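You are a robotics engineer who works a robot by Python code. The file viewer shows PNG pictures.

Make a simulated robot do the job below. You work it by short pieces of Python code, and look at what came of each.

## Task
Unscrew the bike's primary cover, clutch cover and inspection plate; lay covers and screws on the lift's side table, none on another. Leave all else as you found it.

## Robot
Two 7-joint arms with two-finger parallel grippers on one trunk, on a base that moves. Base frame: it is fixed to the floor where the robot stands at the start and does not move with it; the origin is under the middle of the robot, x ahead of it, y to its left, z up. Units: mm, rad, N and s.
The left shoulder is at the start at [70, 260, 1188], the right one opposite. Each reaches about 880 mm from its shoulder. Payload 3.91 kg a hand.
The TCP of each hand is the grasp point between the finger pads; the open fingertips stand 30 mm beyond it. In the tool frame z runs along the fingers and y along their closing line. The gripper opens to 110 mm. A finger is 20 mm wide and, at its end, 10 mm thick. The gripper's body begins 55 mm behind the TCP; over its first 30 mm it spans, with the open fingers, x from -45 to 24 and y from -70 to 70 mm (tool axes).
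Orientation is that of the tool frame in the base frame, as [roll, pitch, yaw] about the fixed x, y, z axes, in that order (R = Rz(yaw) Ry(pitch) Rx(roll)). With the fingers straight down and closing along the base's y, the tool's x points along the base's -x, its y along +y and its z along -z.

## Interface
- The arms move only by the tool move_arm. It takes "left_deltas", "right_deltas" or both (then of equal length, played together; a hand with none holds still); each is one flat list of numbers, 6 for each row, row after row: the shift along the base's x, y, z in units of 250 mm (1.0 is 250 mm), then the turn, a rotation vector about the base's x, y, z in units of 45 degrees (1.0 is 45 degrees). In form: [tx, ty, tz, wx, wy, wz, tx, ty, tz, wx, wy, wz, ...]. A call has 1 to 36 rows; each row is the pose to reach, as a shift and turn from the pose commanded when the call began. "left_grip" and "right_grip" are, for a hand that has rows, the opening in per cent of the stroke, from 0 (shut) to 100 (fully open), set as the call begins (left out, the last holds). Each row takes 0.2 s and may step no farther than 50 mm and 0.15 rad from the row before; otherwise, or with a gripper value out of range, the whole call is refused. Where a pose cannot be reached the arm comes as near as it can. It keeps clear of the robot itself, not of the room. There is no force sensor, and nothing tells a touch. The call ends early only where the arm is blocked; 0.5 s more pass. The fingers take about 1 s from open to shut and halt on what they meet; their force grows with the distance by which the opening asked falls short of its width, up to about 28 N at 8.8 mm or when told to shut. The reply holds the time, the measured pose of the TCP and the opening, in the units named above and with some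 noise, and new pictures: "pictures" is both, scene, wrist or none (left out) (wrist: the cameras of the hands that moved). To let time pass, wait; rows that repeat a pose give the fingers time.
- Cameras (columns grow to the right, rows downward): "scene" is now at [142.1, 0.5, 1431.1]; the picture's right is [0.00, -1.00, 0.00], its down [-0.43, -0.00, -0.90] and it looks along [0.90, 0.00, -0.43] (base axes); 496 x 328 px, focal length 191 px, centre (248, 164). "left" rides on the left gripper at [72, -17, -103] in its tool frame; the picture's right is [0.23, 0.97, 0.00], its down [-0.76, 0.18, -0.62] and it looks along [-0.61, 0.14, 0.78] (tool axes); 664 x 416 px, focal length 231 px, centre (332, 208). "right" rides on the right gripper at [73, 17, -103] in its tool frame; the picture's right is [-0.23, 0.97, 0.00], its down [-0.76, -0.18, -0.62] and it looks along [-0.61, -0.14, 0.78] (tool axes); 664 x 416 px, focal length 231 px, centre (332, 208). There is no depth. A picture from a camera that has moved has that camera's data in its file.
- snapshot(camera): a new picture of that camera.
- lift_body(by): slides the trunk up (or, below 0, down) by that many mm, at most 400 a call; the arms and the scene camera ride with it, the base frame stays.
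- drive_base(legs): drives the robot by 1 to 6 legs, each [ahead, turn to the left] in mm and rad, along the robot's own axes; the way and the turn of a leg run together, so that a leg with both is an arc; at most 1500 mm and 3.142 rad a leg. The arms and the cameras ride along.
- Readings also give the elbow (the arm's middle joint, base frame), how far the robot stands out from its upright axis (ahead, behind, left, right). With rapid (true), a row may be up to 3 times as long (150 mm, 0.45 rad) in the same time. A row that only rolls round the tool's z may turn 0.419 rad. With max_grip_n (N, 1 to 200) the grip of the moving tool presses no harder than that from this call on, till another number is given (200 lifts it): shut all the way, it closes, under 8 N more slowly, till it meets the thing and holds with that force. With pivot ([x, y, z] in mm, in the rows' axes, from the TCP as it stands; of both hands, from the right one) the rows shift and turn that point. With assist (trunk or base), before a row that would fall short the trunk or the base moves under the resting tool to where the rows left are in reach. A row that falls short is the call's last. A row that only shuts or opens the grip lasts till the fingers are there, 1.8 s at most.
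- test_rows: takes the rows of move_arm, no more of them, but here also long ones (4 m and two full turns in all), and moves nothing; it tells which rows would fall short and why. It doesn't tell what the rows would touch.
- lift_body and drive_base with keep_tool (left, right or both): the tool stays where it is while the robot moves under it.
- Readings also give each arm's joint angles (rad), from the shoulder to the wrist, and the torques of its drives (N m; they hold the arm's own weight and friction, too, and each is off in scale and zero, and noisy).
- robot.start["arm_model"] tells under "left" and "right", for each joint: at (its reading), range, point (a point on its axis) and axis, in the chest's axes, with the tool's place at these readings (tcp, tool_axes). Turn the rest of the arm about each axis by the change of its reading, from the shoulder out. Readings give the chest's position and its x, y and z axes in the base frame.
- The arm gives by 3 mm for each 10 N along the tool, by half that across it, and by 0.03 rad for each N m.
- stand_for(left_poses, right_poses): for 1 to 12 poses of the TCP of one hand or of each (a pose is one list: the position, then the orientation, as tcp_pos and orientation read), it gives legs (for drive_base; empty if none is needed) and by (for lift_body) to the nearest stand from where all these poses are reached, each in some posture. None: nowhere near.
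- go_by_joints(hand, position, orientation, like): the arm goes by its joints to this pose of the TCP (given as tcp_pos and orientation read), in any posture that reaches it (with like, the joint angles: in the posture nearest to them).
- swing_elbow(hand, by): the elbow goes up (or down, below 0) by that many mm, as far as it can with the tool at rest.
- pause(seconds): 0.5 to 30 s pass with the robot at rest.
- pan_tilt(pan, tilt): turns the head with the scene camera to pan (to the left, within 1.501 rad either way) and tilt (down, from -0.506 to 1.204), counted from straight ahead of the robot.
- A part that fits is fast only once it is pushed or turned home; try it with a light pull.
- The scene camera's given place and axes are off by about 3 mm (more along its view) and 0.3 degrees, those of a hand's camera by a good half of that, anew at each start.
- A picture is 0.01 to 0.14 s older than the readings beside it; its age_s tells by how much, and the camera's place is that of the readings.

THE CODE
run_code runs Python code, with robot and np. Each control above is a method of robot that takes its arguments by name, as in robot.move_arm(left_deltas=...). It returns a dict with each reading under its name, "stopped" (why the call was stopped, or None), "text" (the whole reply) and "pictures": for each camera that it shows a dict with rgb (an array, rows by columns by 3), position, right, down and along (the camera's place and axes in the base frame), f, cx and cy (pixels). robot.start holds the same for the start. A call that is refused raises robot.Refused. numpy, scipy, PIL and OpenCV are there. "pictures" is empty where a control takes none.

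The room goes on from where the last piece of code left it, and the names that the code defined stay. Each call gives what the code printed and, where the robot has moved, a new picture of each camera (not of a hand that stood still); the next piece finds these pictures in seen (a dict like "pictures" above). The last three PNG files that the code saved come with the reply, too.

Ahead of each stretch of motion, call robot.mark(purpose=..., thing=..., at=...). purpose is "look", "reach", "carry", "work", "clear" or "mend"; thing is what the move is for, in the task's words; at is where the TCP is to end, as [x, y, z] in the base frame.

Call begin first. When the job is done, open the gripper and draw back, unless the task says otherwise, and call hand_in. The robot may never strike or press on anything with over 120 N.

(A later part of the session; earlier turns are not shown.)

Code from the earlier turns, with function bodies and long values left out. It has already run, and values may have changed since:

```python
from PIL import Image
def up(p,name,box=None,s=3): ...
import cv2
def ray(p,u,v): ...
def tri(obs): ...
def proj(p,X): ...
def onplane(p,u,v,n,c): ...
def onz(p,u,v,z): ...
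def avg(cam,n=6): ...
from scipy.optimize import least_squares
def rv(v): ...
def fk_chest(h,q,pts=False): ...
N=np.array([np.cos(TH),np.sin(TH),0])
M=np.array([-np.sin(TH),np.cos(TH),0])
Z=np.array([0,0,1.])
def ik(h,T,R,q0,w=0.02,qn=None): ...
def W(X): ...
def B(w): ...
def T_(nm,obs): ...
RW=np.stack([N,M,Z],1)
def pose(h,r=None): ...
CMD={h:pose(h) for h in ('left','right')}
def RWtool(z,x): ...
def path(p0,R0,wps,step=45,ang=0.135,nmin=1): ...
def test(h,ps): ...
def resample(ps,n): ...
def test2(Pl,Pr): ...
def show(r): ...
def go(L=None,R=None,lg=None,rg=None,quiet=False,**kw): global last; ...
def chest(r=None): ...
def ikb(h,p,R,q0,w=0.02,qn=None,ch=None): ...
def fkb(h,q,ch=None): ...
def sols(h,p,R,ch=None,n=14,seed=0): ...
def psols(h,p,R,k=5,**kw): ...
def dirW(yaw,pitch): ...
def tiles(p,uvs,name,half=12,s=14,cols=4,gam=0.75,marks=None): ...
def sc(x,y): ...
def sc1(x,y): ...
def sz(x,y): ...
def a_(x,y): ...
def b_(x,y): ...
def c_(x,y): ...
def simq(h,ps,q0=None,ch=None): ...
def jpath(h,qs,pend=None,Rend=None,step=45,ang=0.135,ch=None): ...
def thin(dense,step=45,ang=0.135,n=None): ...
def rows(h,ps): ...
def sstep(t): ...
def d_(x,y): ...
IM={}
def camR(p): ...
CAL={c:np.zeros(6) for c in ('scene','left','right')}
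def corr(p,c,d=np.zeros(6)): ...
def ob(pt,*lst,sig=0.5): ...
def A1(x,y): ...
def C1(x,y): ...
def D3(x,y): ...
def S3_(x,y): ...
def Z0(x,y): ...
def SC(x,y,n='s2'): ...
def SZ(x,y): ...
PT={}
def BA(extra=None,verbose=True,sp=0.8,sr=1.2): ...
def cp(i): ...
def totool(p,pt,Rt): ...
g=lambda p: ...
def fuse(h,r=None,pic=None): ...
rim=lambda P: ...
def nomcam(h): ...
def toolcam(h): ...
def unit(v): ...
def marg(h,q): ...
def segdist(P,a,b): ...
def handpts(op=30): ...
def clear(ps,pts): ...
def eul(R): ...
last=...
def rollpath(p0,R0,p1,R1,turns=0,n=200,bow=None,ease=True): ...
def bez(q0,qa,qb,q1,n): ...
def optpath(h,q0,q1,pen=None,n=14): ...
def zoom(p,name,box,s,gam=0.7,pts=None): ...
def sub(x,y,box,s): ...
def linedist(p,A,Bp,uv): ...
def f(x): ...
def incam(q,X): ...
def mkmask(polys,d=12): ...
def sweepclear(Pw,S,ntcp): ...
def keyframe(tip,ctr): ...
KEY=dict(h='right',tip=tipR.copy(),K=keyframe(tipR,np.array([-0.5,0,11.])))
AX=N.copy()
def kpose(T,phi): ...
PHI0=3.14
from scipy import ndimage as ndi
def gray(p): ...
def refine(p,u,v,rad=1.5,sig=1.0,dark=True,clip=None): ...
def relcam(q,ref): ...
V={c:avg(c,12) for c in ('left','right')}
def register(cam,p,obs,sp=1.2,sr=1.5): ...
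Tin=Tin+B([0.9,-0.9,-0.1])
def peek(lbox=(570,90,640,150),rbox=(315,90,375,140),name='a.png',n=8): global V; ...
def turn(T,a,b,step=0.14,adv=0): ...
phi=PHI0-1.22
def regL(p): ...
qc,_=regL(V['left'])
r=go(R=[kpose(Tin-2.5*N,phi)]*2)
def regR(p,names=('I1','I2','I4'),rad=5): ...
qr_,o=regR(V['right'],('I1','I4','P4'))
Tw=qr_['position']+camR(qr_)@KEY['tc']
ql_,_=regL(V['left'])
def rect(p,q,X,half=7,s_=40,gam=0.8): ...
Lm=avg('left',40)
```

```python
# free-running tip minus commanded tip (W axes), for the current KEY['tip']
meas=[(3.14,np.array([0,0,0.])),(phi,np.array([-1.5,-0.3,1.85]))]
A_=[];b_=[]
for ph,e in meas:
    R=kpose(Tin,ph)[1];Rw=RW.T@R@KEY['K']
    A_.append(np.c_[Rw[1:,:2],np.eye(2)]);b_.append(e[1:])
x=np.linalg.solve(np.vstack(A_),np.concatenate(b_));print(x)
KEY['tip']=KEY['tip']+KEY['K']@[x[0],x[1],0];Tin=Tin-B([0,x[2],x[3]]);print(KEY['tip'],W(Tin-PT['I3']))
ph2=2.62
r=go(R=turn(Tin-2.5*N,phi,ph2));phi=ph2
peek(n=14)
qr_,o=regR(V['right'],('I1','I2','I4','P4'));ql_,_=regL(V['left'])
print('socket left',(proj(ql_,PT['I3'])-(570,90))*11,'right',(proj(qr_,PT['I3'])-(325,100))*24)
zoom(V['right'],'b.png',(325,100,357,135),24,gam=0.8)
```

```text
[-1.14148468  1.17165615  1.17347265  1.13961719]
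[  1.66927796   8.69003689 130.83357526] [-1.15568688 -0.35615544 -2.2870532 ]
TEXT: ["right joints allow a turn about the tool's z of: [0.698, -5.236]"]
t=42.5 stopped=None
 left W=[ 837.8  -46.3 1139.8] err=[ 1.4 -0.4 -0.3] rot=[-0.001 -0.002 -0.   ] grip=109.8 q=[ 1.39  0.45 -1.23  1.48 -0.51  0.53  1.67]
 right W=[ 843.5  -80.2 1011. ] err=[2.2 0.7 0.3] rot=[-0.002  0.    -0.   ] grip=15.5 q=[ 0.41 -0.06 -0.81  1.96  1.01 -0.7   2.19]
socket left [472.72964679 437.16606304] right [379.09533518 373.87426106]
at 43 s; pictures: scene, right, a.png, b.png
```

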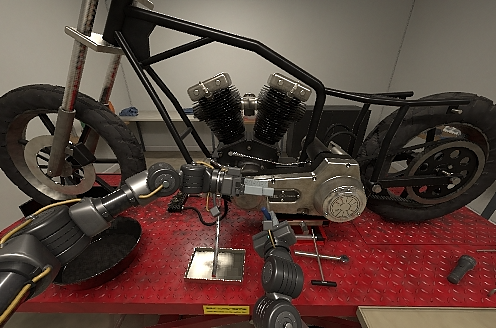

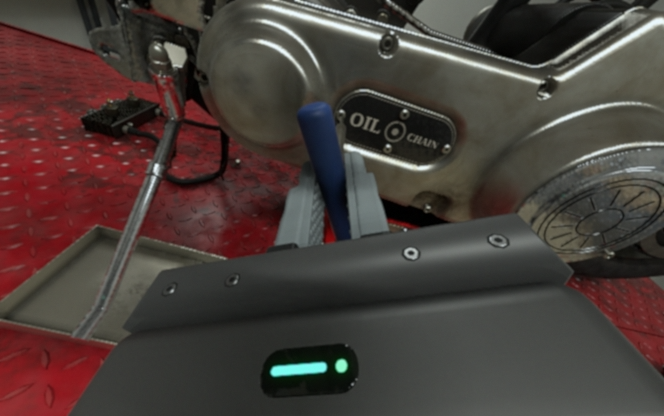

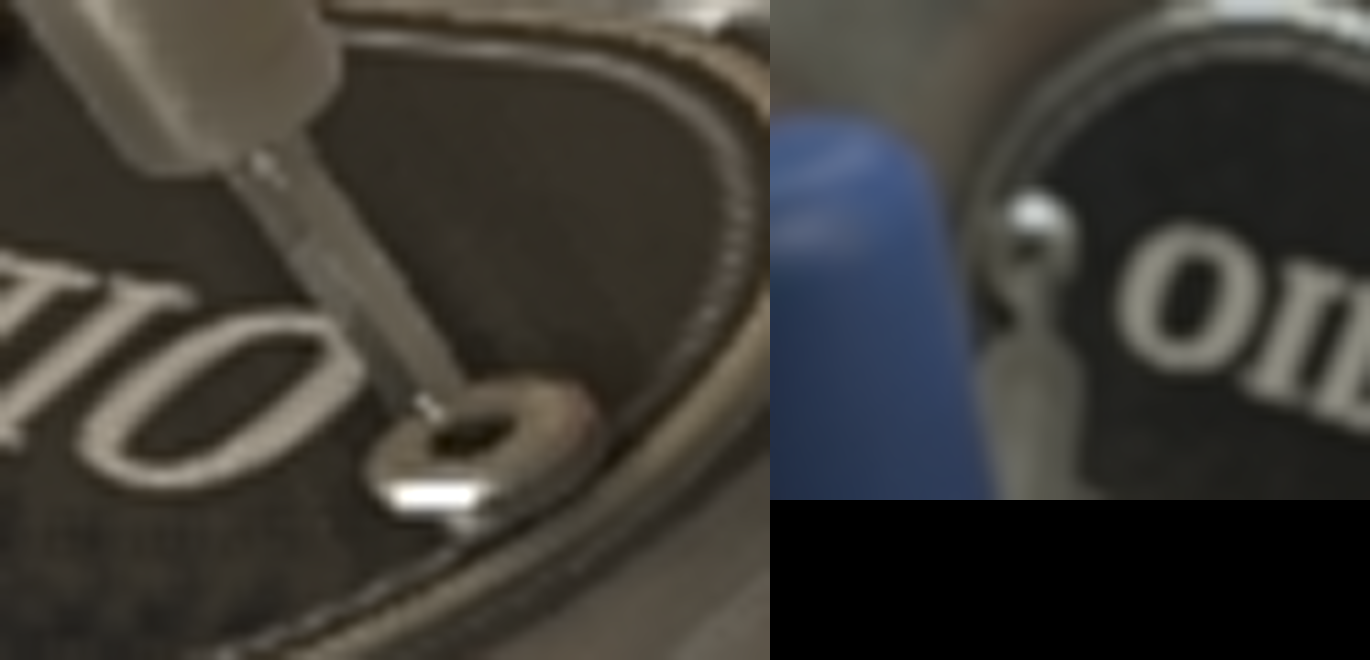

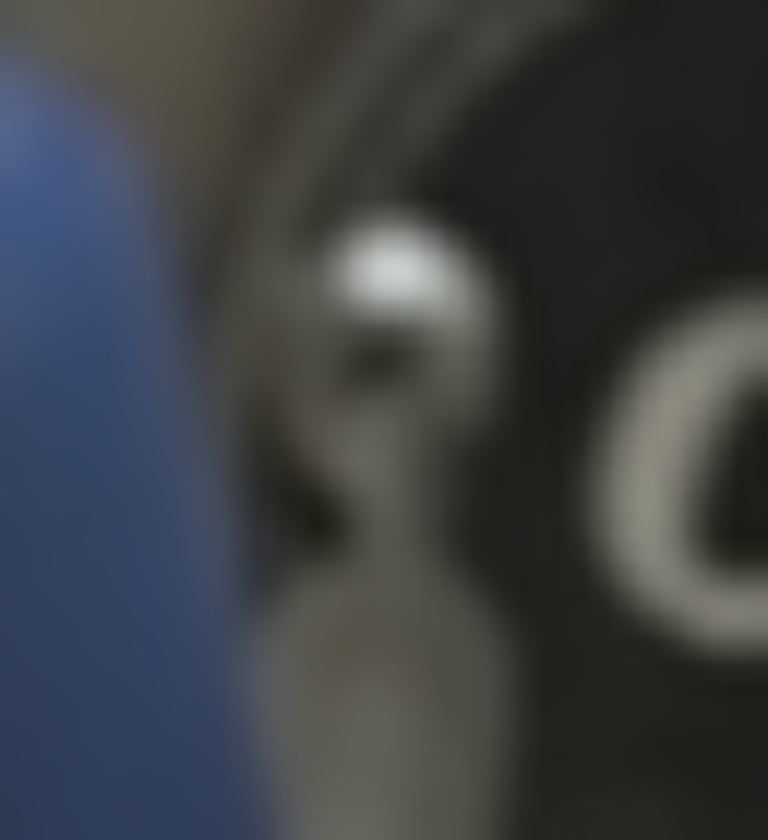

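```python
Tin=Tin+B([0,0.2,-0.4])
robot.mark(purpose='work',thing='unscrew the front screw of the inspection plate',at=kpose(Tin+2.5*N,phi)[0].tolist())
r=go(R=[kpose(Tin+d_*N,phi) for d_ in (-1,1,2.5)])
peek(n=14);print(r['right_joint torques'])
ql_,_=regL(V['left']);print('socket left',(proj(ql_,PT['I3'])-(570,90))*11)
```

```text
TEXT: ["right joints allow a turn about the tool's z of: [0.698, -5.411]"]
t=43.4 stopped=None
 left W=[ 837.3  -46.4 1140.1] err=[ 0.9 -0.5  0. ] rot=[-0.001 -0.002 -0.   ] grip=109.8 q=[ 1.39  0.45 -1.23  1.48 -0.51  0.53  1.67]
 right W=[ 845.8  -81.1 1011. ] err=[-0.5 -0.4  0.7] rot=[-0.004  0.001 -0.001] grip=15.5 q=[ 0.42 -0.06 -0.81  1.95  1.   -0.71  2.21]
[12.28, -6.71, 0.69, 5.73, -1.02, 0.99, 0.24]
socket left [475.78688755 437.11607238]
at 43 s; pictures: scene, right, a.png
```

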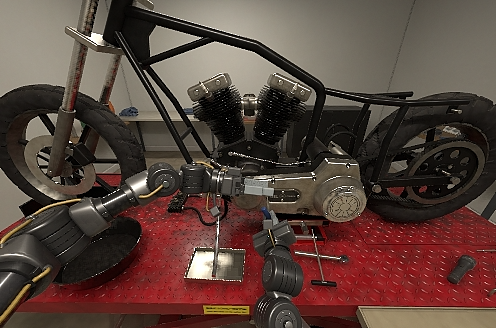

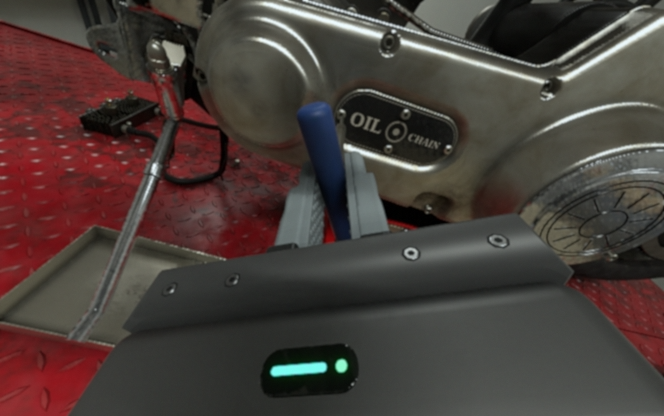

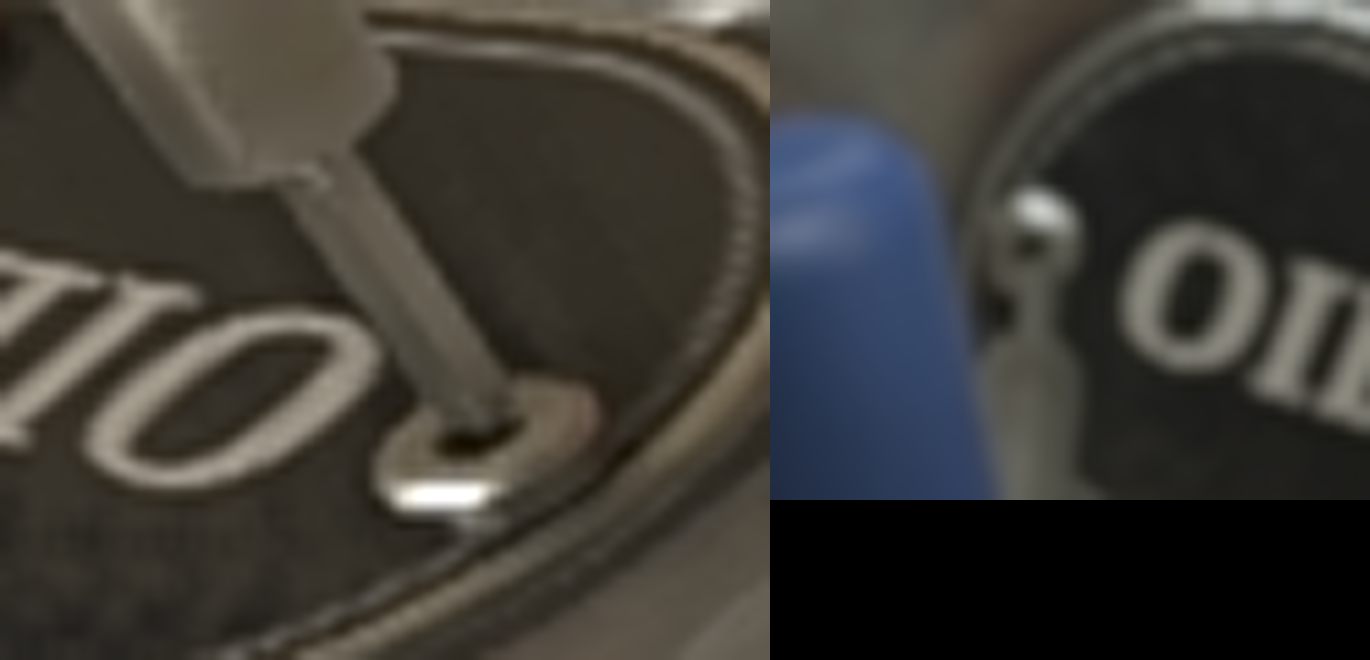

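```python
X=PT['I3']
for q_,nm in ((ql_,'left'),(qr_,'right')):
    print(nm,[(proj(q_,X+d_)-proj(q_,X)).round(2) for d_ in (N,M,Z)])
print(W(onplane(ql_,570+478/11,90+415/11,N,X@N)-X))
def jac(h,q):
    c,C=chest();T,R,P,A=fk_chest(h,q,True)
    return np.vstack([(RW.T@C@np.cross(A,T-P).T)/1000,RW.T@C@A.T])
print(jac('right',last['right_joint angles']).round(3))
```

```text
left [array([0.6 , 0.88]), array([1.65, 0.37]), array([-1.62,  1.28])]
right [array([ 0.03, -0.35]), array([-0.97, -0.31]), array([ 0.31, -0.99])]
[-7.14910539e-14 -1.11385437e+00 -1.25493095e+00]
[[ 0.177  0.082  0.17  -0.147  0.005  0.012  0.   ]
 [ 0.002 -0.38  -0.42  -0.014 -0.204 -0.075 -0.   ]
 [ 0.54  -0.177  0.047  0.355 -0.088  0.174 -0.   ]
 [ 0.009 -0.914  0.404  0.684  0.6    0.02   0.998]
 [-1.    -0.008  0.063 -0.684  0.327 -0.918  0.044]
 [ 0.    -0.405 -0.913  0.256 -0.73  -0.395 -0.052]]
at 43 s; pictures: none, as the robot has not moved
```

```python
Tin=Tin+B([0,0.4,0.8])
r=go(R=[kpose(Tin+d_*N,phi) for d_ in (2.5,3.5,4.5)])
peek(n=14);print(r['right_joint torques'])
ql_,_=regL(V['left']);print('socket left',(proj(ql_,PT['I3'])-(570,90))*11)
```

```text
TEXT: ["right joints allow a turn about the tool's z of: [0.698, -5.411]"]
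t=44.2 stopped=None
 left W=[ 836.8  -44.2 1140.2] err=[0.4 1.6 0.1] rot=[-0.001 -0.002 -0.   ] grip=109.8 q=[ 1.39  0.45 -1.23  1.48 -0.51  0.53  1.67]
 right W=[ 846.2  -77.5 1011.6] err=[-2.1  2.8  0.5] rot=[-0.005  0.004 -0.005] grip=15.5 q=[ 0.42 -0.07 -0.81  1.95  1.   -0.71  2.2 ]
[12.69, -6.59, 0.83, 4.82, -1.58, 1.27, 0.27]
socket left [491.68284768 437.36634401]
at 44 s; pictures: scene, a.png
```

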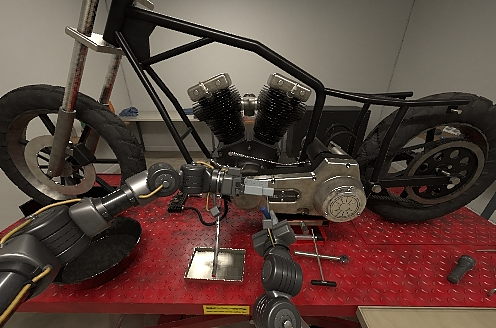

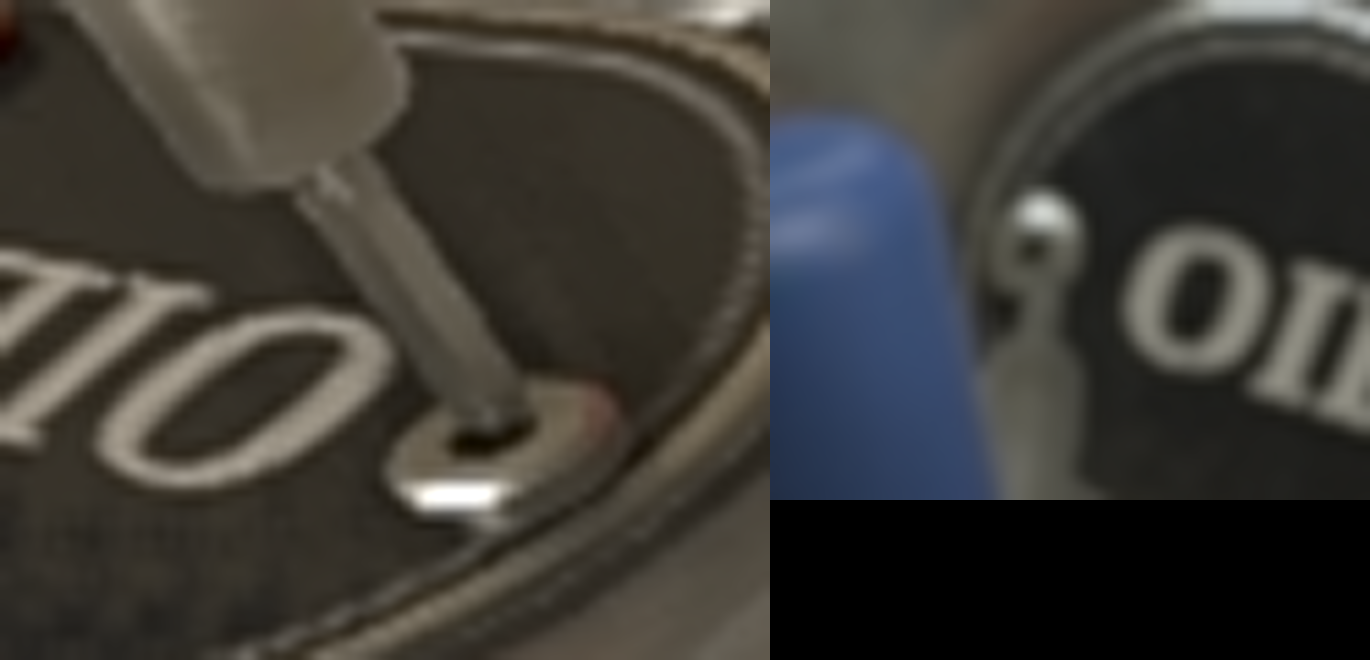

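```python
def step(dphi,dM=0,dZ=0,depth=4.5,n=None,look=True):
    global Tin,phi,ql_
    T0=CMD['right'][0]+CMD['right'][1]@KEY['tip'];Tin=Tin+B([0,dM,dZ]);T1=Tin+depth*AX
    n=n or max(2,int(np.ceil(abs(dphi)/0.1)))
    r=go(R=[kpose(T0+(T1-T0)*min(1,2*i/n),phi+dphi*i/n) for i in range(1,n+1)],quiet=True);phi+=dphi
    e=W(pose('right')[0]-CMD['right'][0])
    print('phi',round(phi,2),'err',e.round(1),r['right_joint angles'],r['right_joint torques'])
    if look:
        peek(n=10);ql_,_=regL(V['left']);print('socket left',(proj(ql_,PT[CUR])-(570,90))*11)
CUR='I3'
step(-0.26,0.6,0.4)
```

```text
TEXT: ["right joints allow a turn about the tool's z of: [0.873, -5.061]"]
phi 2.36 err [-2.5  0.2  0.7] [0.445, -0.058, -0.845, 1.937, 1.07, -0.726, 1.936] [13.22, -5.95, 1.72, 4.75, -1.35, 1.09, 0.28]
socket left [494.73241268 433.07527898]
at 45 s; pictures: scene, right, a.png
```

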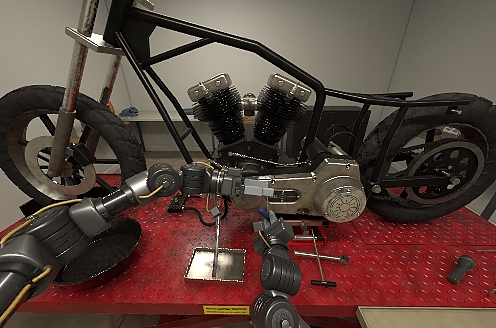

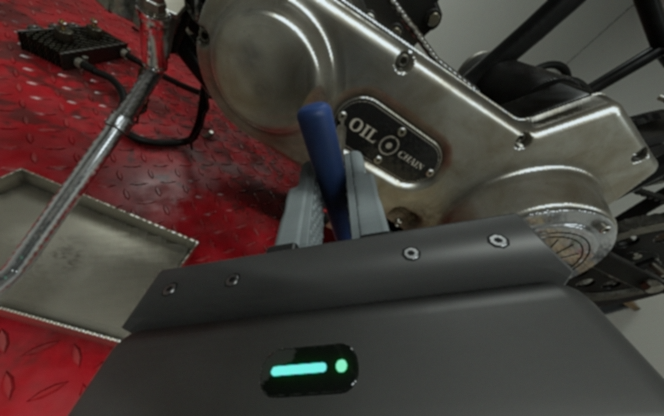

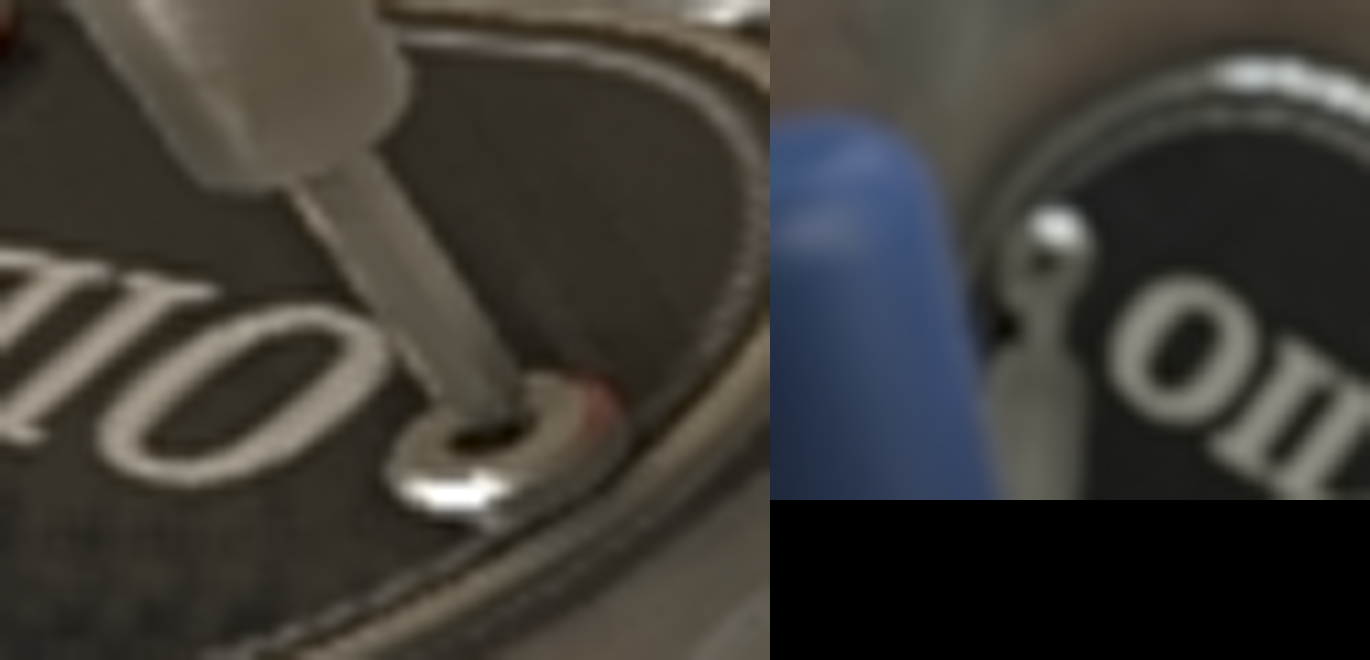

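```python
robot.mark(purpose='mend',thing='seat the key in the front screw of the inspection plate',at=kpose(Tin-0*N,phi)[0].tolist())
r=go(R=[kpose(Tin+d_*N,phi) for d_ in (-3,-9,-9,-6,-3,0)])
peek(n=14);print(r['right_joint torques'])
ql_,_=regL(V['left']);qr_,o=regR(V['right'],('I1','I2','I4','P4'))
print('socket left',(proj(ql_,PT['I3'])-(570,90))*11,'right',(proj(qr_,PT['I3'])-(325,100))*24)
zoom(V['right'],'b.png',(325,100,357,135),24,gam=0.8)
```

```text
TEXT: ["right joints allow a turn about the tool's z of: [0.873, -5.061]"]
t=46.8 stopped=None
 left W=[ 837.1  -44.3 1140.2] err=[0.8 1.5 0.1] rot=[ 0.    -0.002  0.001] grip=109.8 q=[ 1.39  0.45 -1.23  1.48 -0.51  0.53  1.67]
 right W=[ 845.6  -78.6 1013.2] err=[1.8 1.  2. ] rot=[ 0.001  0.005 -0.004] grip=15.5 q=[ 0.44 -0.06 -0.84  1.94  1.07 -0.72  1.93]
[11.53, -6.77, 0.19, 5.9, -1.32, 0.83, 0.29]
socket left [463.3149482  441.29777644] right [412.9756684 390.1946041]
at 47 s; pictures: scene, a.png, b.png
```

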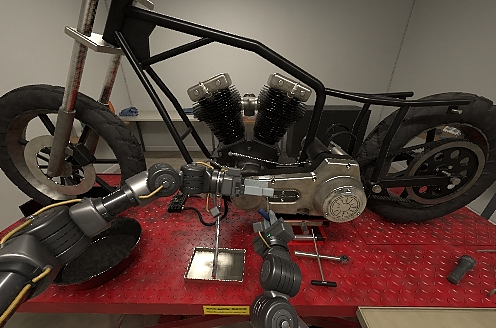

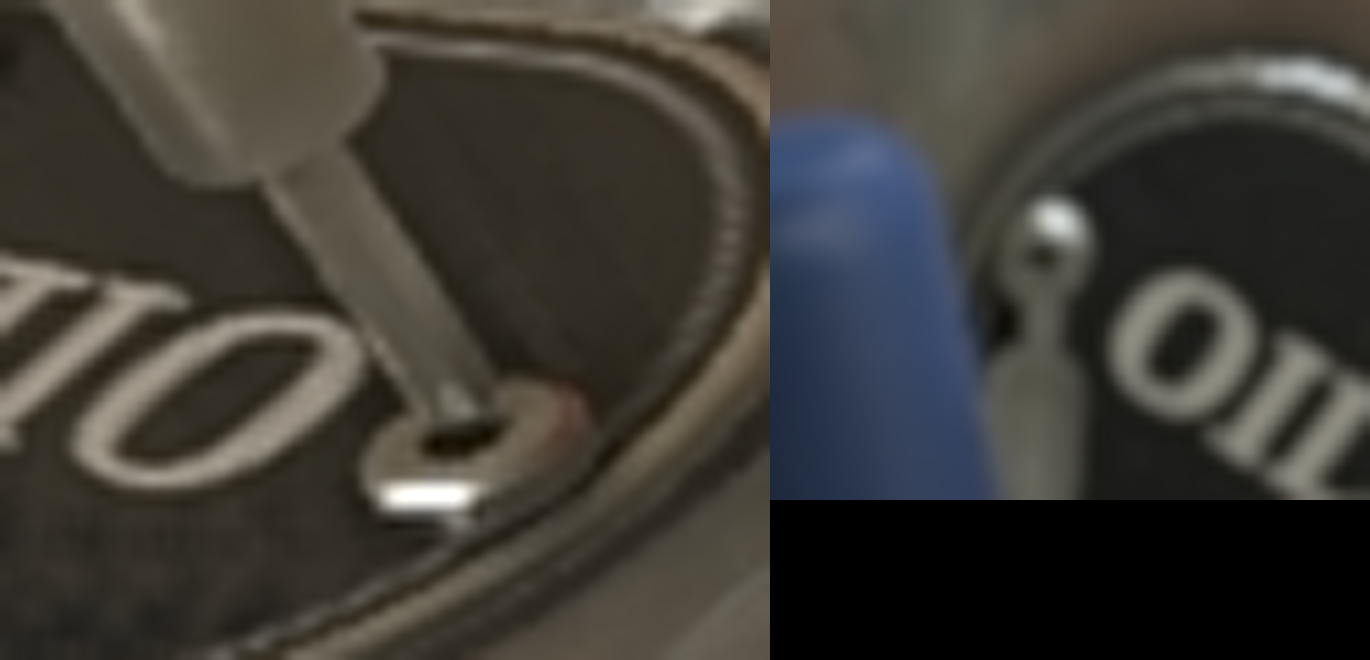

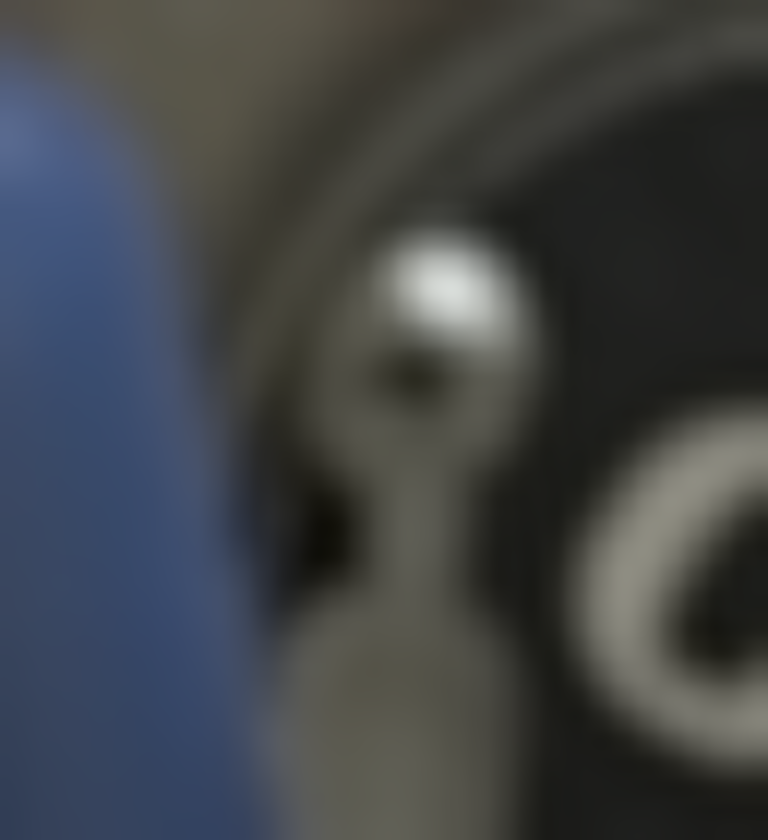

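```python
def peck(dM,dZ,ph,depth=2.5,back=9,look=True):
    global Tin,phi,ql_,qr_
    P=[kpose(Tin-back*0.6*AX,phi)]
    Tin=Tin+B([0,dM,dZ])
    P+=turn(Tin-back*AX,phi,ph) if abs(ph-phi)>1e-3 else [kpose(Tin-back*AX,ph)]
    phi=ph
    P+=[kpose(Tin+d_*AX,phi) for d_ in np.linspace(-back,depth,5)]
    r=go(R=P,quiet=True)
    print('phi',round(phi,2),'err',W(pose('right')[0]-CMD['right'][0]).round(1),r['right_joint torques'])
    if look:
        peek(n=12);ql_,_=regL(V['left']);print('socket left',(proj(ql_,PT[CUR])-(570,90))*11)
peck(0.7,1.2,2.62)
```

```text
TEXT: ["right joints allow a turn about the tool's z of: [0.698, -5.411]"]
phi 2.62 err [ 0.3  1.  -1.1] [12.6, -7.13, 0.7, 5.75, -1.21, 1.02, 0.27]
socket left [474.39188422 441.08681794]
at 49 s; pictures: scene, right, a.png
```

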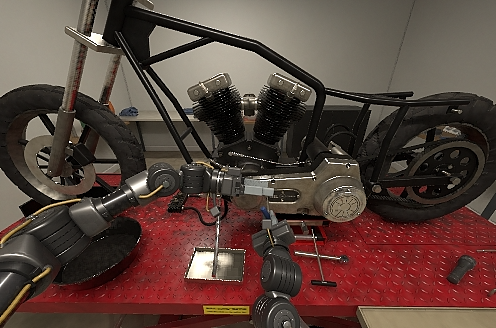

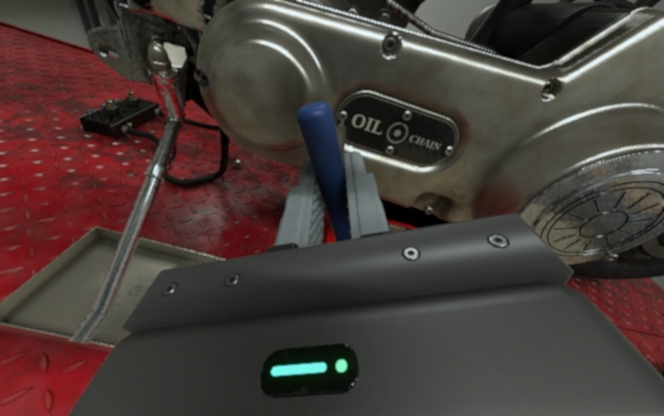

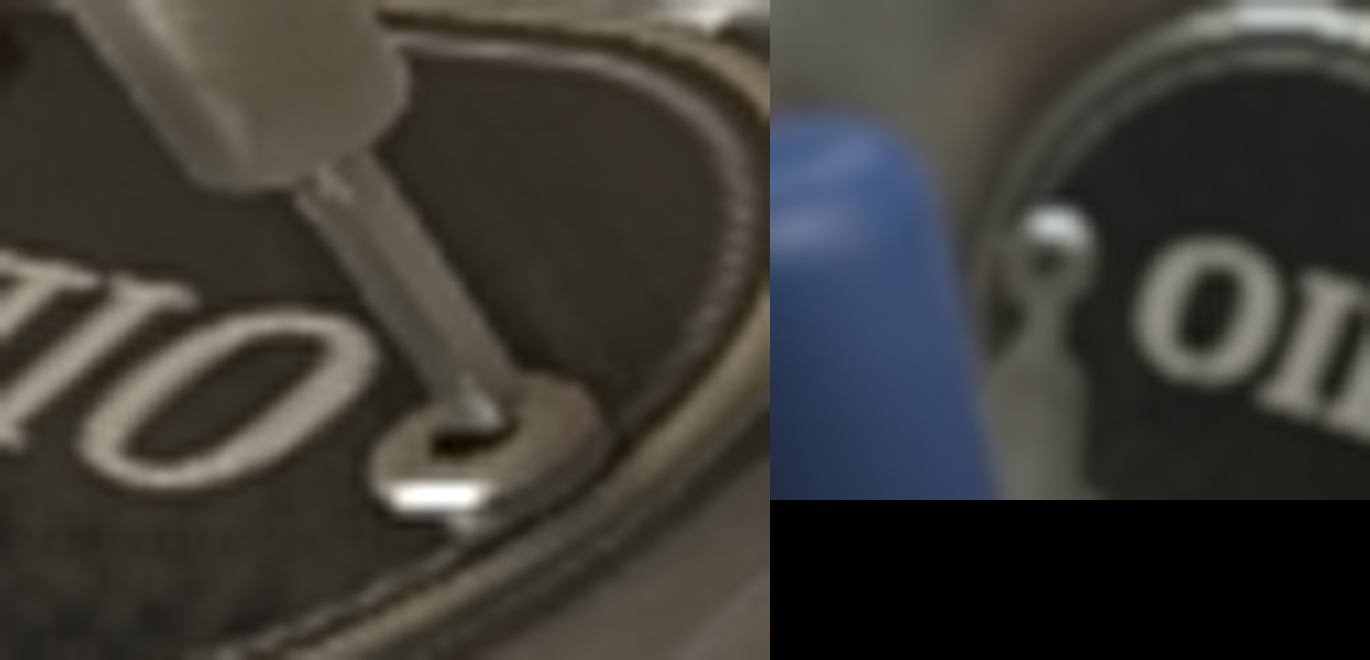

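```python
def contour(q,T,a,g,back=22,hexpart=True):
    """silhouette points (3D) and outward helper points of the key: tip T, axis a, g=(shaft r, hex length, hex r)"""
    rs,Lh,rh=g;c=q['position'];P=[];O=[]
    w=(c-T)-a*((c-T)@a);d=np.linalg.norm(w);e1=w/d;e2=np.cross(a,e1)
    for rr,ts in ((rs,np.linspace(Lh+1.5,Lh+back,14)),)+(((rh,np.linspace(3,Lh-(rs-rh)*abs((c-T)@a)/d-1.5,7)),) if hexpart else ()):
        cs=rr/d;sn=np.sqrt(1-cs*cs)
        for s_ in (-1,1):
            nrm=cs*e1+s_*sn*e2
            for t in ts: P.append(T-a*t+rr*nrm);O.append((nrm,a))
    for th in np.radians([-78,-68,-58,-48,-38,38,48,58,68,78]):
        nrm=np.cos(th)*e1+np.sin(th)*e2
        P.append(T-a*Lh+rs*nrm);O.append((nrm+a,np.cross(a,nrm)))
    P=np.array(P);uv=proj(q,P);tn=proj(q,P+0.1*np.array([o[1] for o in O]))-uv
    nn=np.stack([tn[:,1],-tn[:,0]],1);nn/=np.linalg.norm(nn,axis=1)[:,None]
    return uv,nn
def edges(img,uv,nn,rad,minc=4):
    ts=np.arange(-rad-1,rad+1.01,0.125);pts=uv[:,None,:]+ts[None,:,None]*nn[:,None,:]-0.5
    I=np.stack([cv2.remap(img[...,c],pts[...,0].astype(np.float32),pts[...,1].astype(np.float32),cv2.INTER_CUBIC) for c in range(3)],-1)
    I=255*(np.clip(I,0,255)/255)**0.8
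    G=np.linalg.norm(ndi.gaussian_filter1d(I,3.5,axis=1,order=1),axis=2)*8/np.sqrt(3)
    ok=np.abs(ts)<=rad;Gw=np.minimum(G,25)*np.exp(-0.5*(ts/(rad*0.8))**2)*ok*((G>=np.roll(G,1,1))&(G>=np.roll(G,-1,1)))
    i=Gw.argmax(1);g_=G[np.arange(len(i)),i];good=(Gw.max(1)>0)&(g_>minc)
    return uv+ts[i][:,None]*nn,good*np.minimum(1,g_/10)
def fitkey(views,T0,a0,g,fitg=False,prior=None,rads=(3,2,1.2,1.0),tips=None,hide=None,back=22):
    u1=unit(np.cross(a0,Z));u2=np.cross(a0,u1);x=np.zeros(8);g=np.array(g,float)
    def par(x): return T0+x[:3],unit(a0+(x[3]*u1+x[4]*u2)/100),g+(x[5:8] if fitg else 0)
    for rad in rads:
        E=[]
        for q in views:
            uv,nn=contour(q,*par(x),back=back);e,w=edges(np.asarray(q['rgb'],np.float32),uv,nn,rad)
            if hide: w=w*hide(q,uv)
            E.append((e,nn,w))
        def f(x):
            o=[((contour(q,*par(x),back=back)[0]-e)*nn).sum(1)*w/0.3 for q,(e,nn,w) in zip(views,E)]
            o+=[x[3:5]/1.5,x[5:8]/3,x[:3]/(np.array(prior) if prior is not None else 10)]
            if tips: o+=[(proj(q,par(x)[0])-t)/0.1 for q,t in zip(views,tips) if t is not None]
            return np.concatenate(o)
        S=least_squares(f,x,loss='cauchy',f_scale=1.5);x=S.x
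    C=np.linalg.inv(S.jac.T@S.jac)[:3,:3]
    return (*par(x),np.sqrt(np.diag(RW.T@C@RW)),E)
def overlay(views,T,a,g,E,X,name,half=(30,20),back=22):
    ims=[]
    for q,(e,nn,w),h in zip(views,E,half):
        c=proj(q,T-a*10);box=(int(c[0])-h,int(c[1])-h,int(c[0])+h,int(c[1])+h);s_=600//(2*h)
        A=np.array([[1/s_,0,box[0]+0.5/s_-0.5],[0,1/s_,box[1]+0.5/s_-0.5]])
        t=cv2.warpAffine(np.asarray(q['rgb'],np.float32),A,(600,600),flags=cv2.INTER_CUBIC|cv2.WARP_INVERSE_MAP)
        t=(255*(np.clip(t,0,255)/255)**0.75).astype(np.uint8).copy()
        pt=lambda u:(int(round((u[0]-box[0])*s_)),int(round((u[1]-box[1])*s_)))
        for u,k in zip(contour(q,T,a,g,back=back)[0],w): cv2.circle(t,pt(u),1,(0,255,255) if k>0 else (90,90,255),-1)
        cv2.drawMarker(t,pt(proj(q,T)),(255,0,0),cv2.MARKER_TILTED_CROSS,9,1);cv2.drawMarker(t,pt(proj(q,X)),(0,255,0),cv2.MARKER_CROSS,9,1)
        ims.append(t)
    Image.fromarray(np.hstack(ims)).save(name)
def hidebar(q,uv):
    im=np.asarray(q['rgb'],float);b=ndi.maximum_filter(im[...,2]-im[...,0],5)
    i=np.clip(uv.astype(int),0,[im.shape[1]-1,im.shape[0]-1]);return (b[i[:,1],i[:,0]]<8)*1.0
vs=[cp('l9'),cp('r9')];T0=PT['I3']+B([-11.9,-3.7,4.6])
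T,a,g,sd,E=fitkey(vs,T0,N,(4.2,19,1.6),fitg=True,tips=[(592.4,123.6),None],hide=hidebar)
print(W(T-PT['I3']).round(2),W(a).round(3),g.round(2),sd.round(2),incam(vs[1],T).round(1));overlay(vs,T,a,g,E,PT['I3'],'a.png')
GB=g
qr_,o=regR(V['right'],('I1','I2','I4','P4'))
vs=[ql_,qr_];T,a,g,sd,E=fitkey(vs,PT['I3']+B([0,-0.4,-1.7]),N,GB,hide=hidebar)
print(W(T-PT['I3']).round(2),W(a).round(3),sd.round(2),incam(vs[1],T).round(1));overlay(vs,T,a,g,E,PT['I3'],'b.png')
```

```text
[-12.    -3.67   4.54] [ 1.    -0.023  0.007] [ 4.22 15.99  1.83] [0.2  0.15 0.09] [  9.1 -91.  225.8]
[-0.87 -0.53 -1.43] [ 1.    -0.019 -0.011] [0.23 0.15 0.12] [ 10.5 -87.1 225.7]
at 49 s; pictures: a.png, b.png
```

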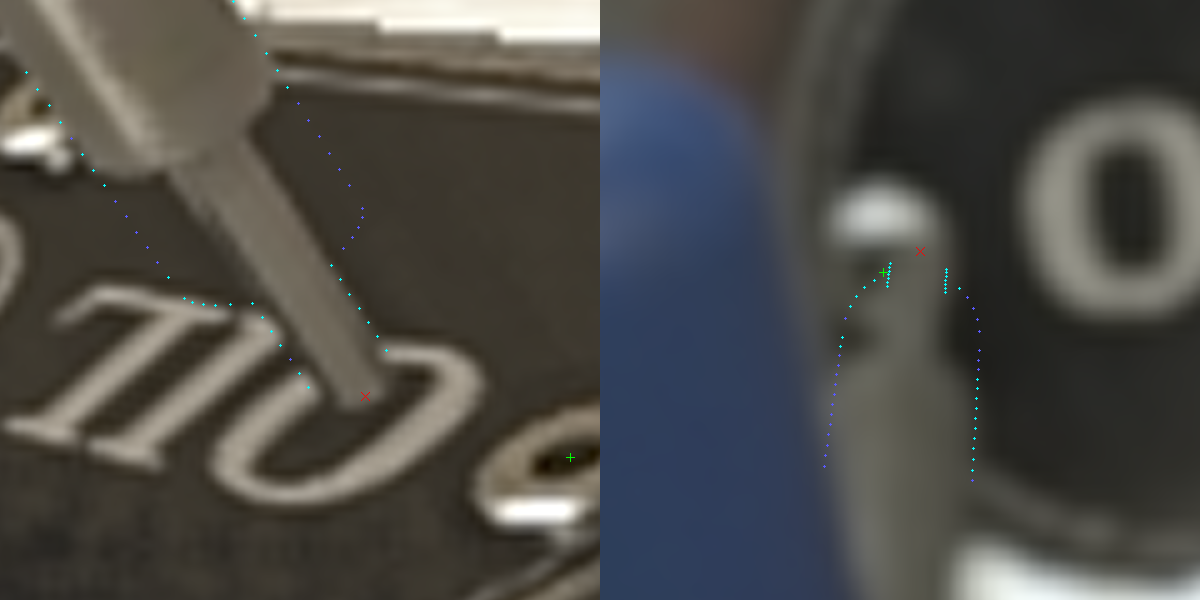

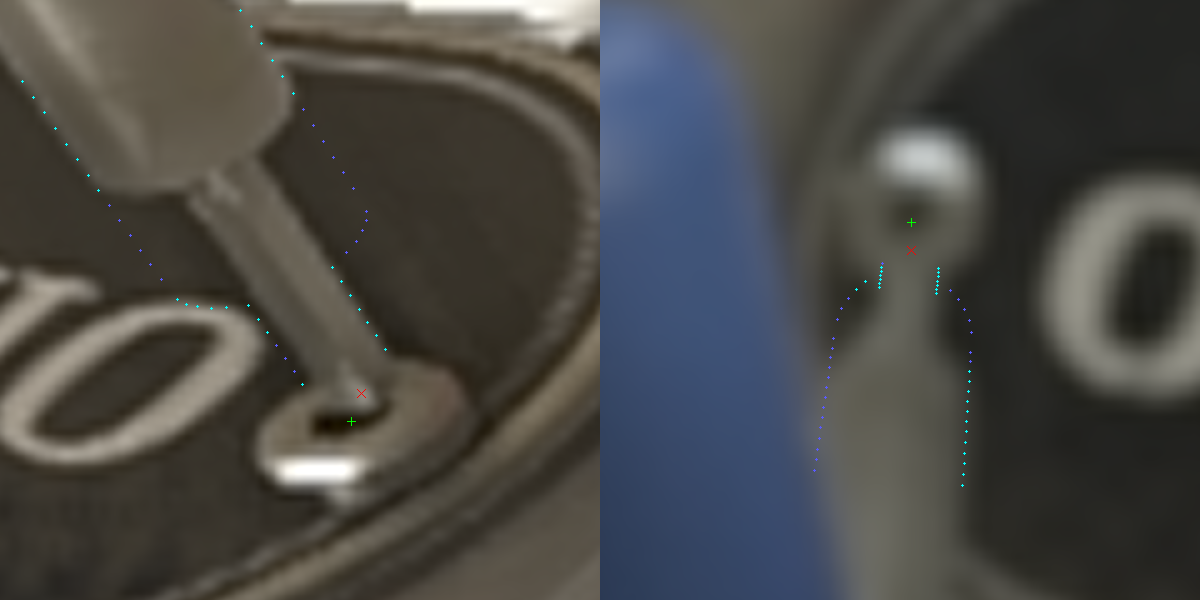

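```python
vs=[cp('l9'),cp('r9')];T0=PT['I3']+B([-11.9,-3.7,4.6])
T,a,g,sd,E=fitkey(vs,T0,N,(4.2,27,1.65),fitg=True,tips=[(592.4,123.6),None],hide=hidebar)
print(W(T-PT['I3']).round(2),W(a).round(3),g.round(2),sd.round(2),incam(vs[1],T).round(1));overlay(vs,T,a,g,E,PT['I3'],'a.png',half=(40,20))
GB=g;LOG=[]
def regL(p,names=('I4','I1')):
    q=corr(p,CAL['left']);d=refine(p,*proj(q,PT['dot']),rad=5,sig=2,dark=False);sh=np.array(d)-proj(q,PT['dot'])
    o={k:refine(p,*(proj(q,PT[k])+sh),rad=0.8) for k in names};o['dot']=d
    return register('left',p,o),o
def measure(guess=(0,0,0),name='b.png',n=12,names=('I1','I2','I4','P4')):
    global V,ql_,qr_
    V={c:avg(c,n) for c in ('left','right')}
    ql_,_=regL(V['left']);qr_,_=regR(V['right'],names)
    vs=[ql_,qr_];T,a,g,sd,E=fitkey(vs,PT[CUR]+B(guess),N,GB,hide=hidebar)
    if name: overlay(vs,T,a,g,E,PT[CUR],name,half=(40,20))
    Tc=CMD['right'][0]+CMD['right'][1]@KEY['tip'];Th=qr_['position']+camR(qr_)@np.array([9.1,-91,225.8])
    print('t',last['time'],'tip-socket',W(T-PT[CUR]).round(2),'+-',sd.round(2),'axis',W(a).round(3),'| in cam',incam(qr_,T).round(1),'| hand-cmd',W(Th-Tc).round(1))
    LOG.append(dict(t=last['time'],V=V,ql=ql_,qr=qr_,T=T,a=a,cmd=CMD['right'],phi=phi,r=last))
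    return W(T-PT[CUR])
measure((-0.5,-0.5,-1.5))
last=robot.pause(seconds=2)
measure((-0.5,-0.5,-1.5),name=None)
```

```text
[-12.02  -3.66   4.58] [ 1.    -0.027  0.007] [ 4.2  29.02  1.81] [0.2  0.16 0.09] [  9.1 -91.  225.8]
t 48.5 tip-socket [ 0.94 -0.67 -1.8 ] +- [0.16 0.2  0.16] axis [ 1.    -0.018 -0.015] | in cam [ 10.6 -88.  227.3] | hand-cmd [0.3 0.2 1.1]
t 50.5 tip-socket [ 0.9  -0.3  -1.18] +- [0.16 0.2  0.15] axis [ 1.    -0.014 -0.012] | in cam [ 10.6 -88.3 227.7] | hand-cmd [-0.2  0.5  1.9]
at 51 s; pictures: scene, a.png, b.png
```

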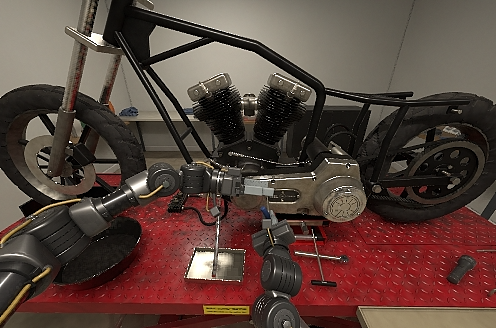

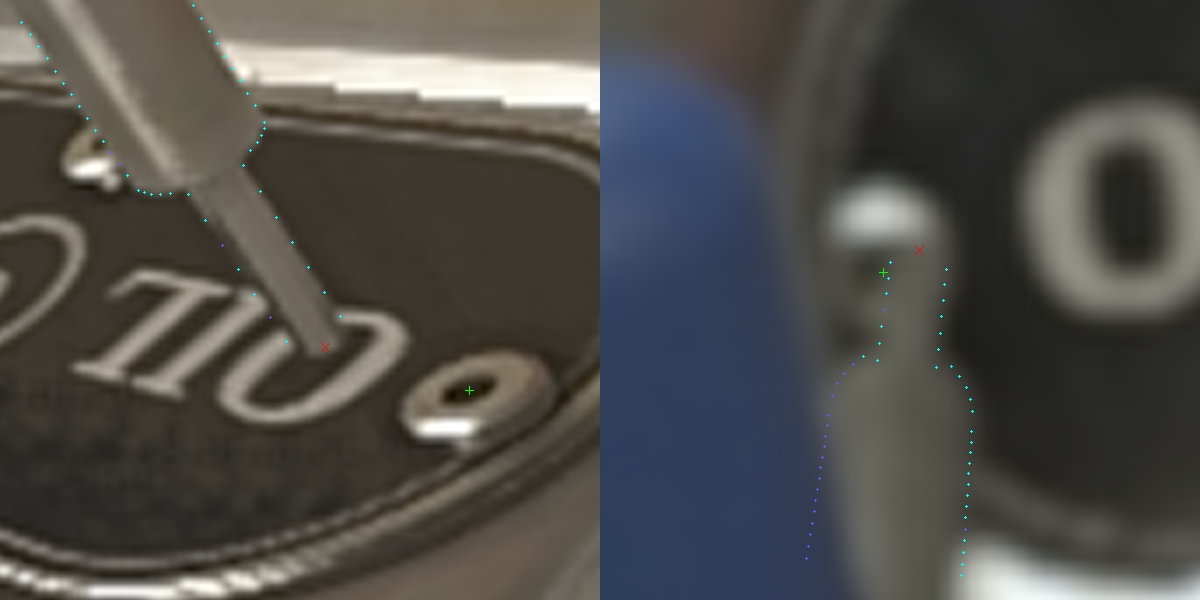

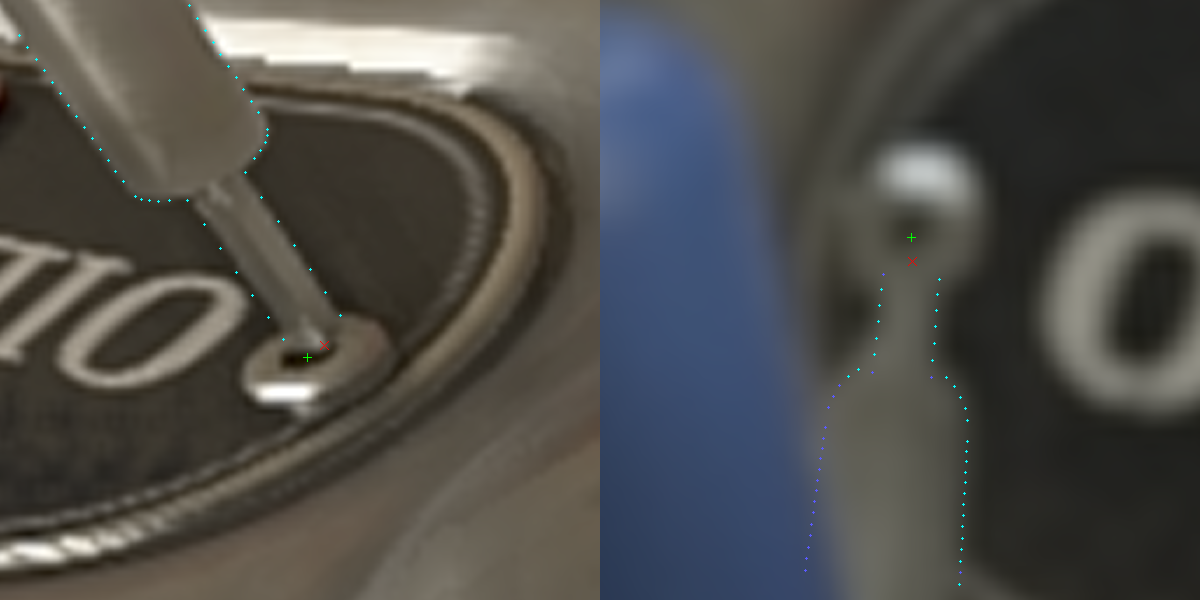

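```python
for i in range(2):
    last=robot.pause(seconds=1)
    measure((0.9,-0.3,-1.2),name='b.png' if i else None);print(last['right_joint torques'],last['chest position'],last['chest axes'])
```

```text
t 51.5 tip-socket [ 1.35 -0.44 -1.3 ] +- [0.16 0.2  0.15] axis [ 1.    -0.015 -0.013] | in cam [ 10.6 -88.4 228.1] | hand-cmd [-0.1  0.5  1.9]
[12.26, -6.99, 0.38, 5.61, -1.34, 1.07, 0.26] [235.2, 23.0, 1188.9] [[0.9816, 0.191, 0.0001], [-0.191, 0.9816, -0.0001], [-0.0001, 0.0, 1.0]]
t 52.5 tip-socket [ 1.35 -0.38 -1.25] +- [0.18 0.2  0.15] axis [ 1.    -0.014 -0.011] | in cam [ 10.6 -88.4 227.9] | hand-cmd [0.1 0.5 1.8]
[12.31, -6.99, 0.35, 5.62, -1.33, 1.09, 0.27] [235.2, 23.0, 1188.9] [[0.9816, 0.191, 0.0001], [-0.191, 0.9816, -0.0001], [-0.0001, 0.0, 1.0]]
at 53 s; pictures: scene, b.png
```

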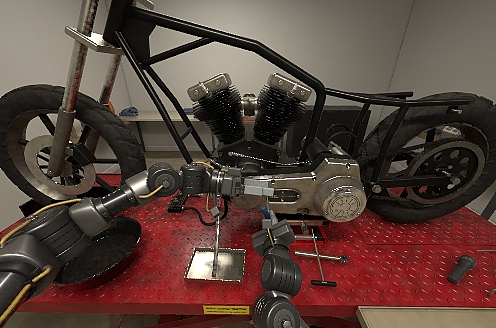

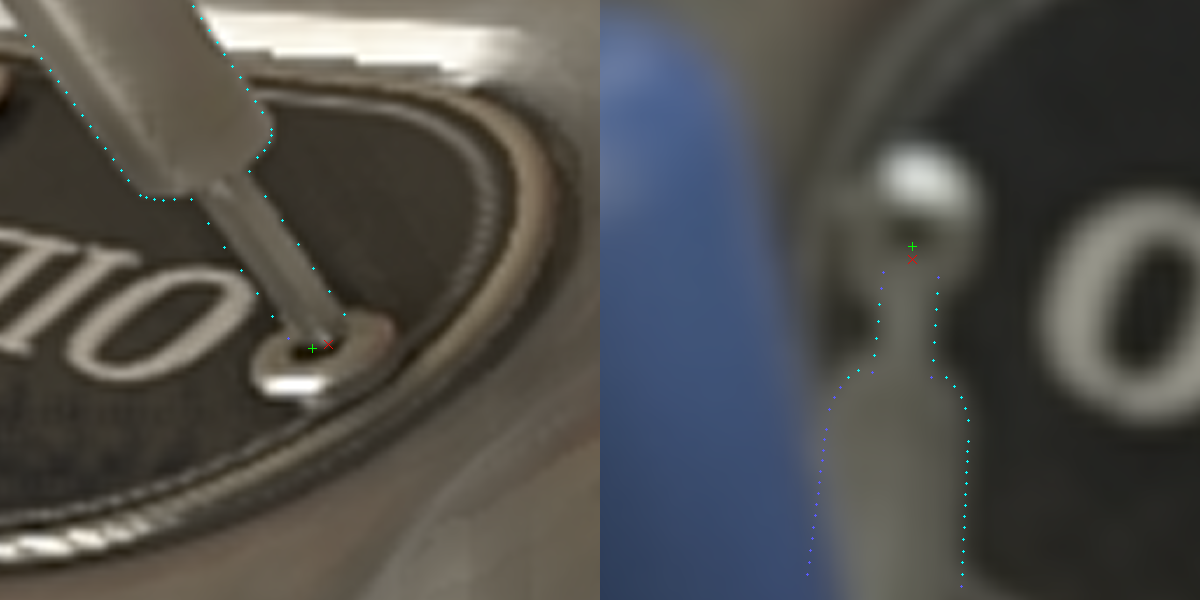

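```python
GB=np.array([4.2,28.2,1.75])
peck(0.4,1.3,2.62,depth=0.3,back=7,look=False)
last=robot.pause(seconds=1)
e=measure((-1.5,0,0))
```

```text
TEXT: ["right joints allow a turn about the tool's z of: [0.698, -5.236]"]
phi 2.62 err [1.9 0.6 0.9] [11.81, -7.52, 0.1, 5.49, -1.31, 0.83, 0.29]
t 55.4 tip-socket [-1.15 -0.59  0.66] +- [0.32 0.29 0.22] axis [ 0.999 -0.007  0.034] | in cam [ 10.8 -86.9 226.6] | hand-cmd [1.7 0.3 2.6]
at 55 s; pictures: scene, b.png
```

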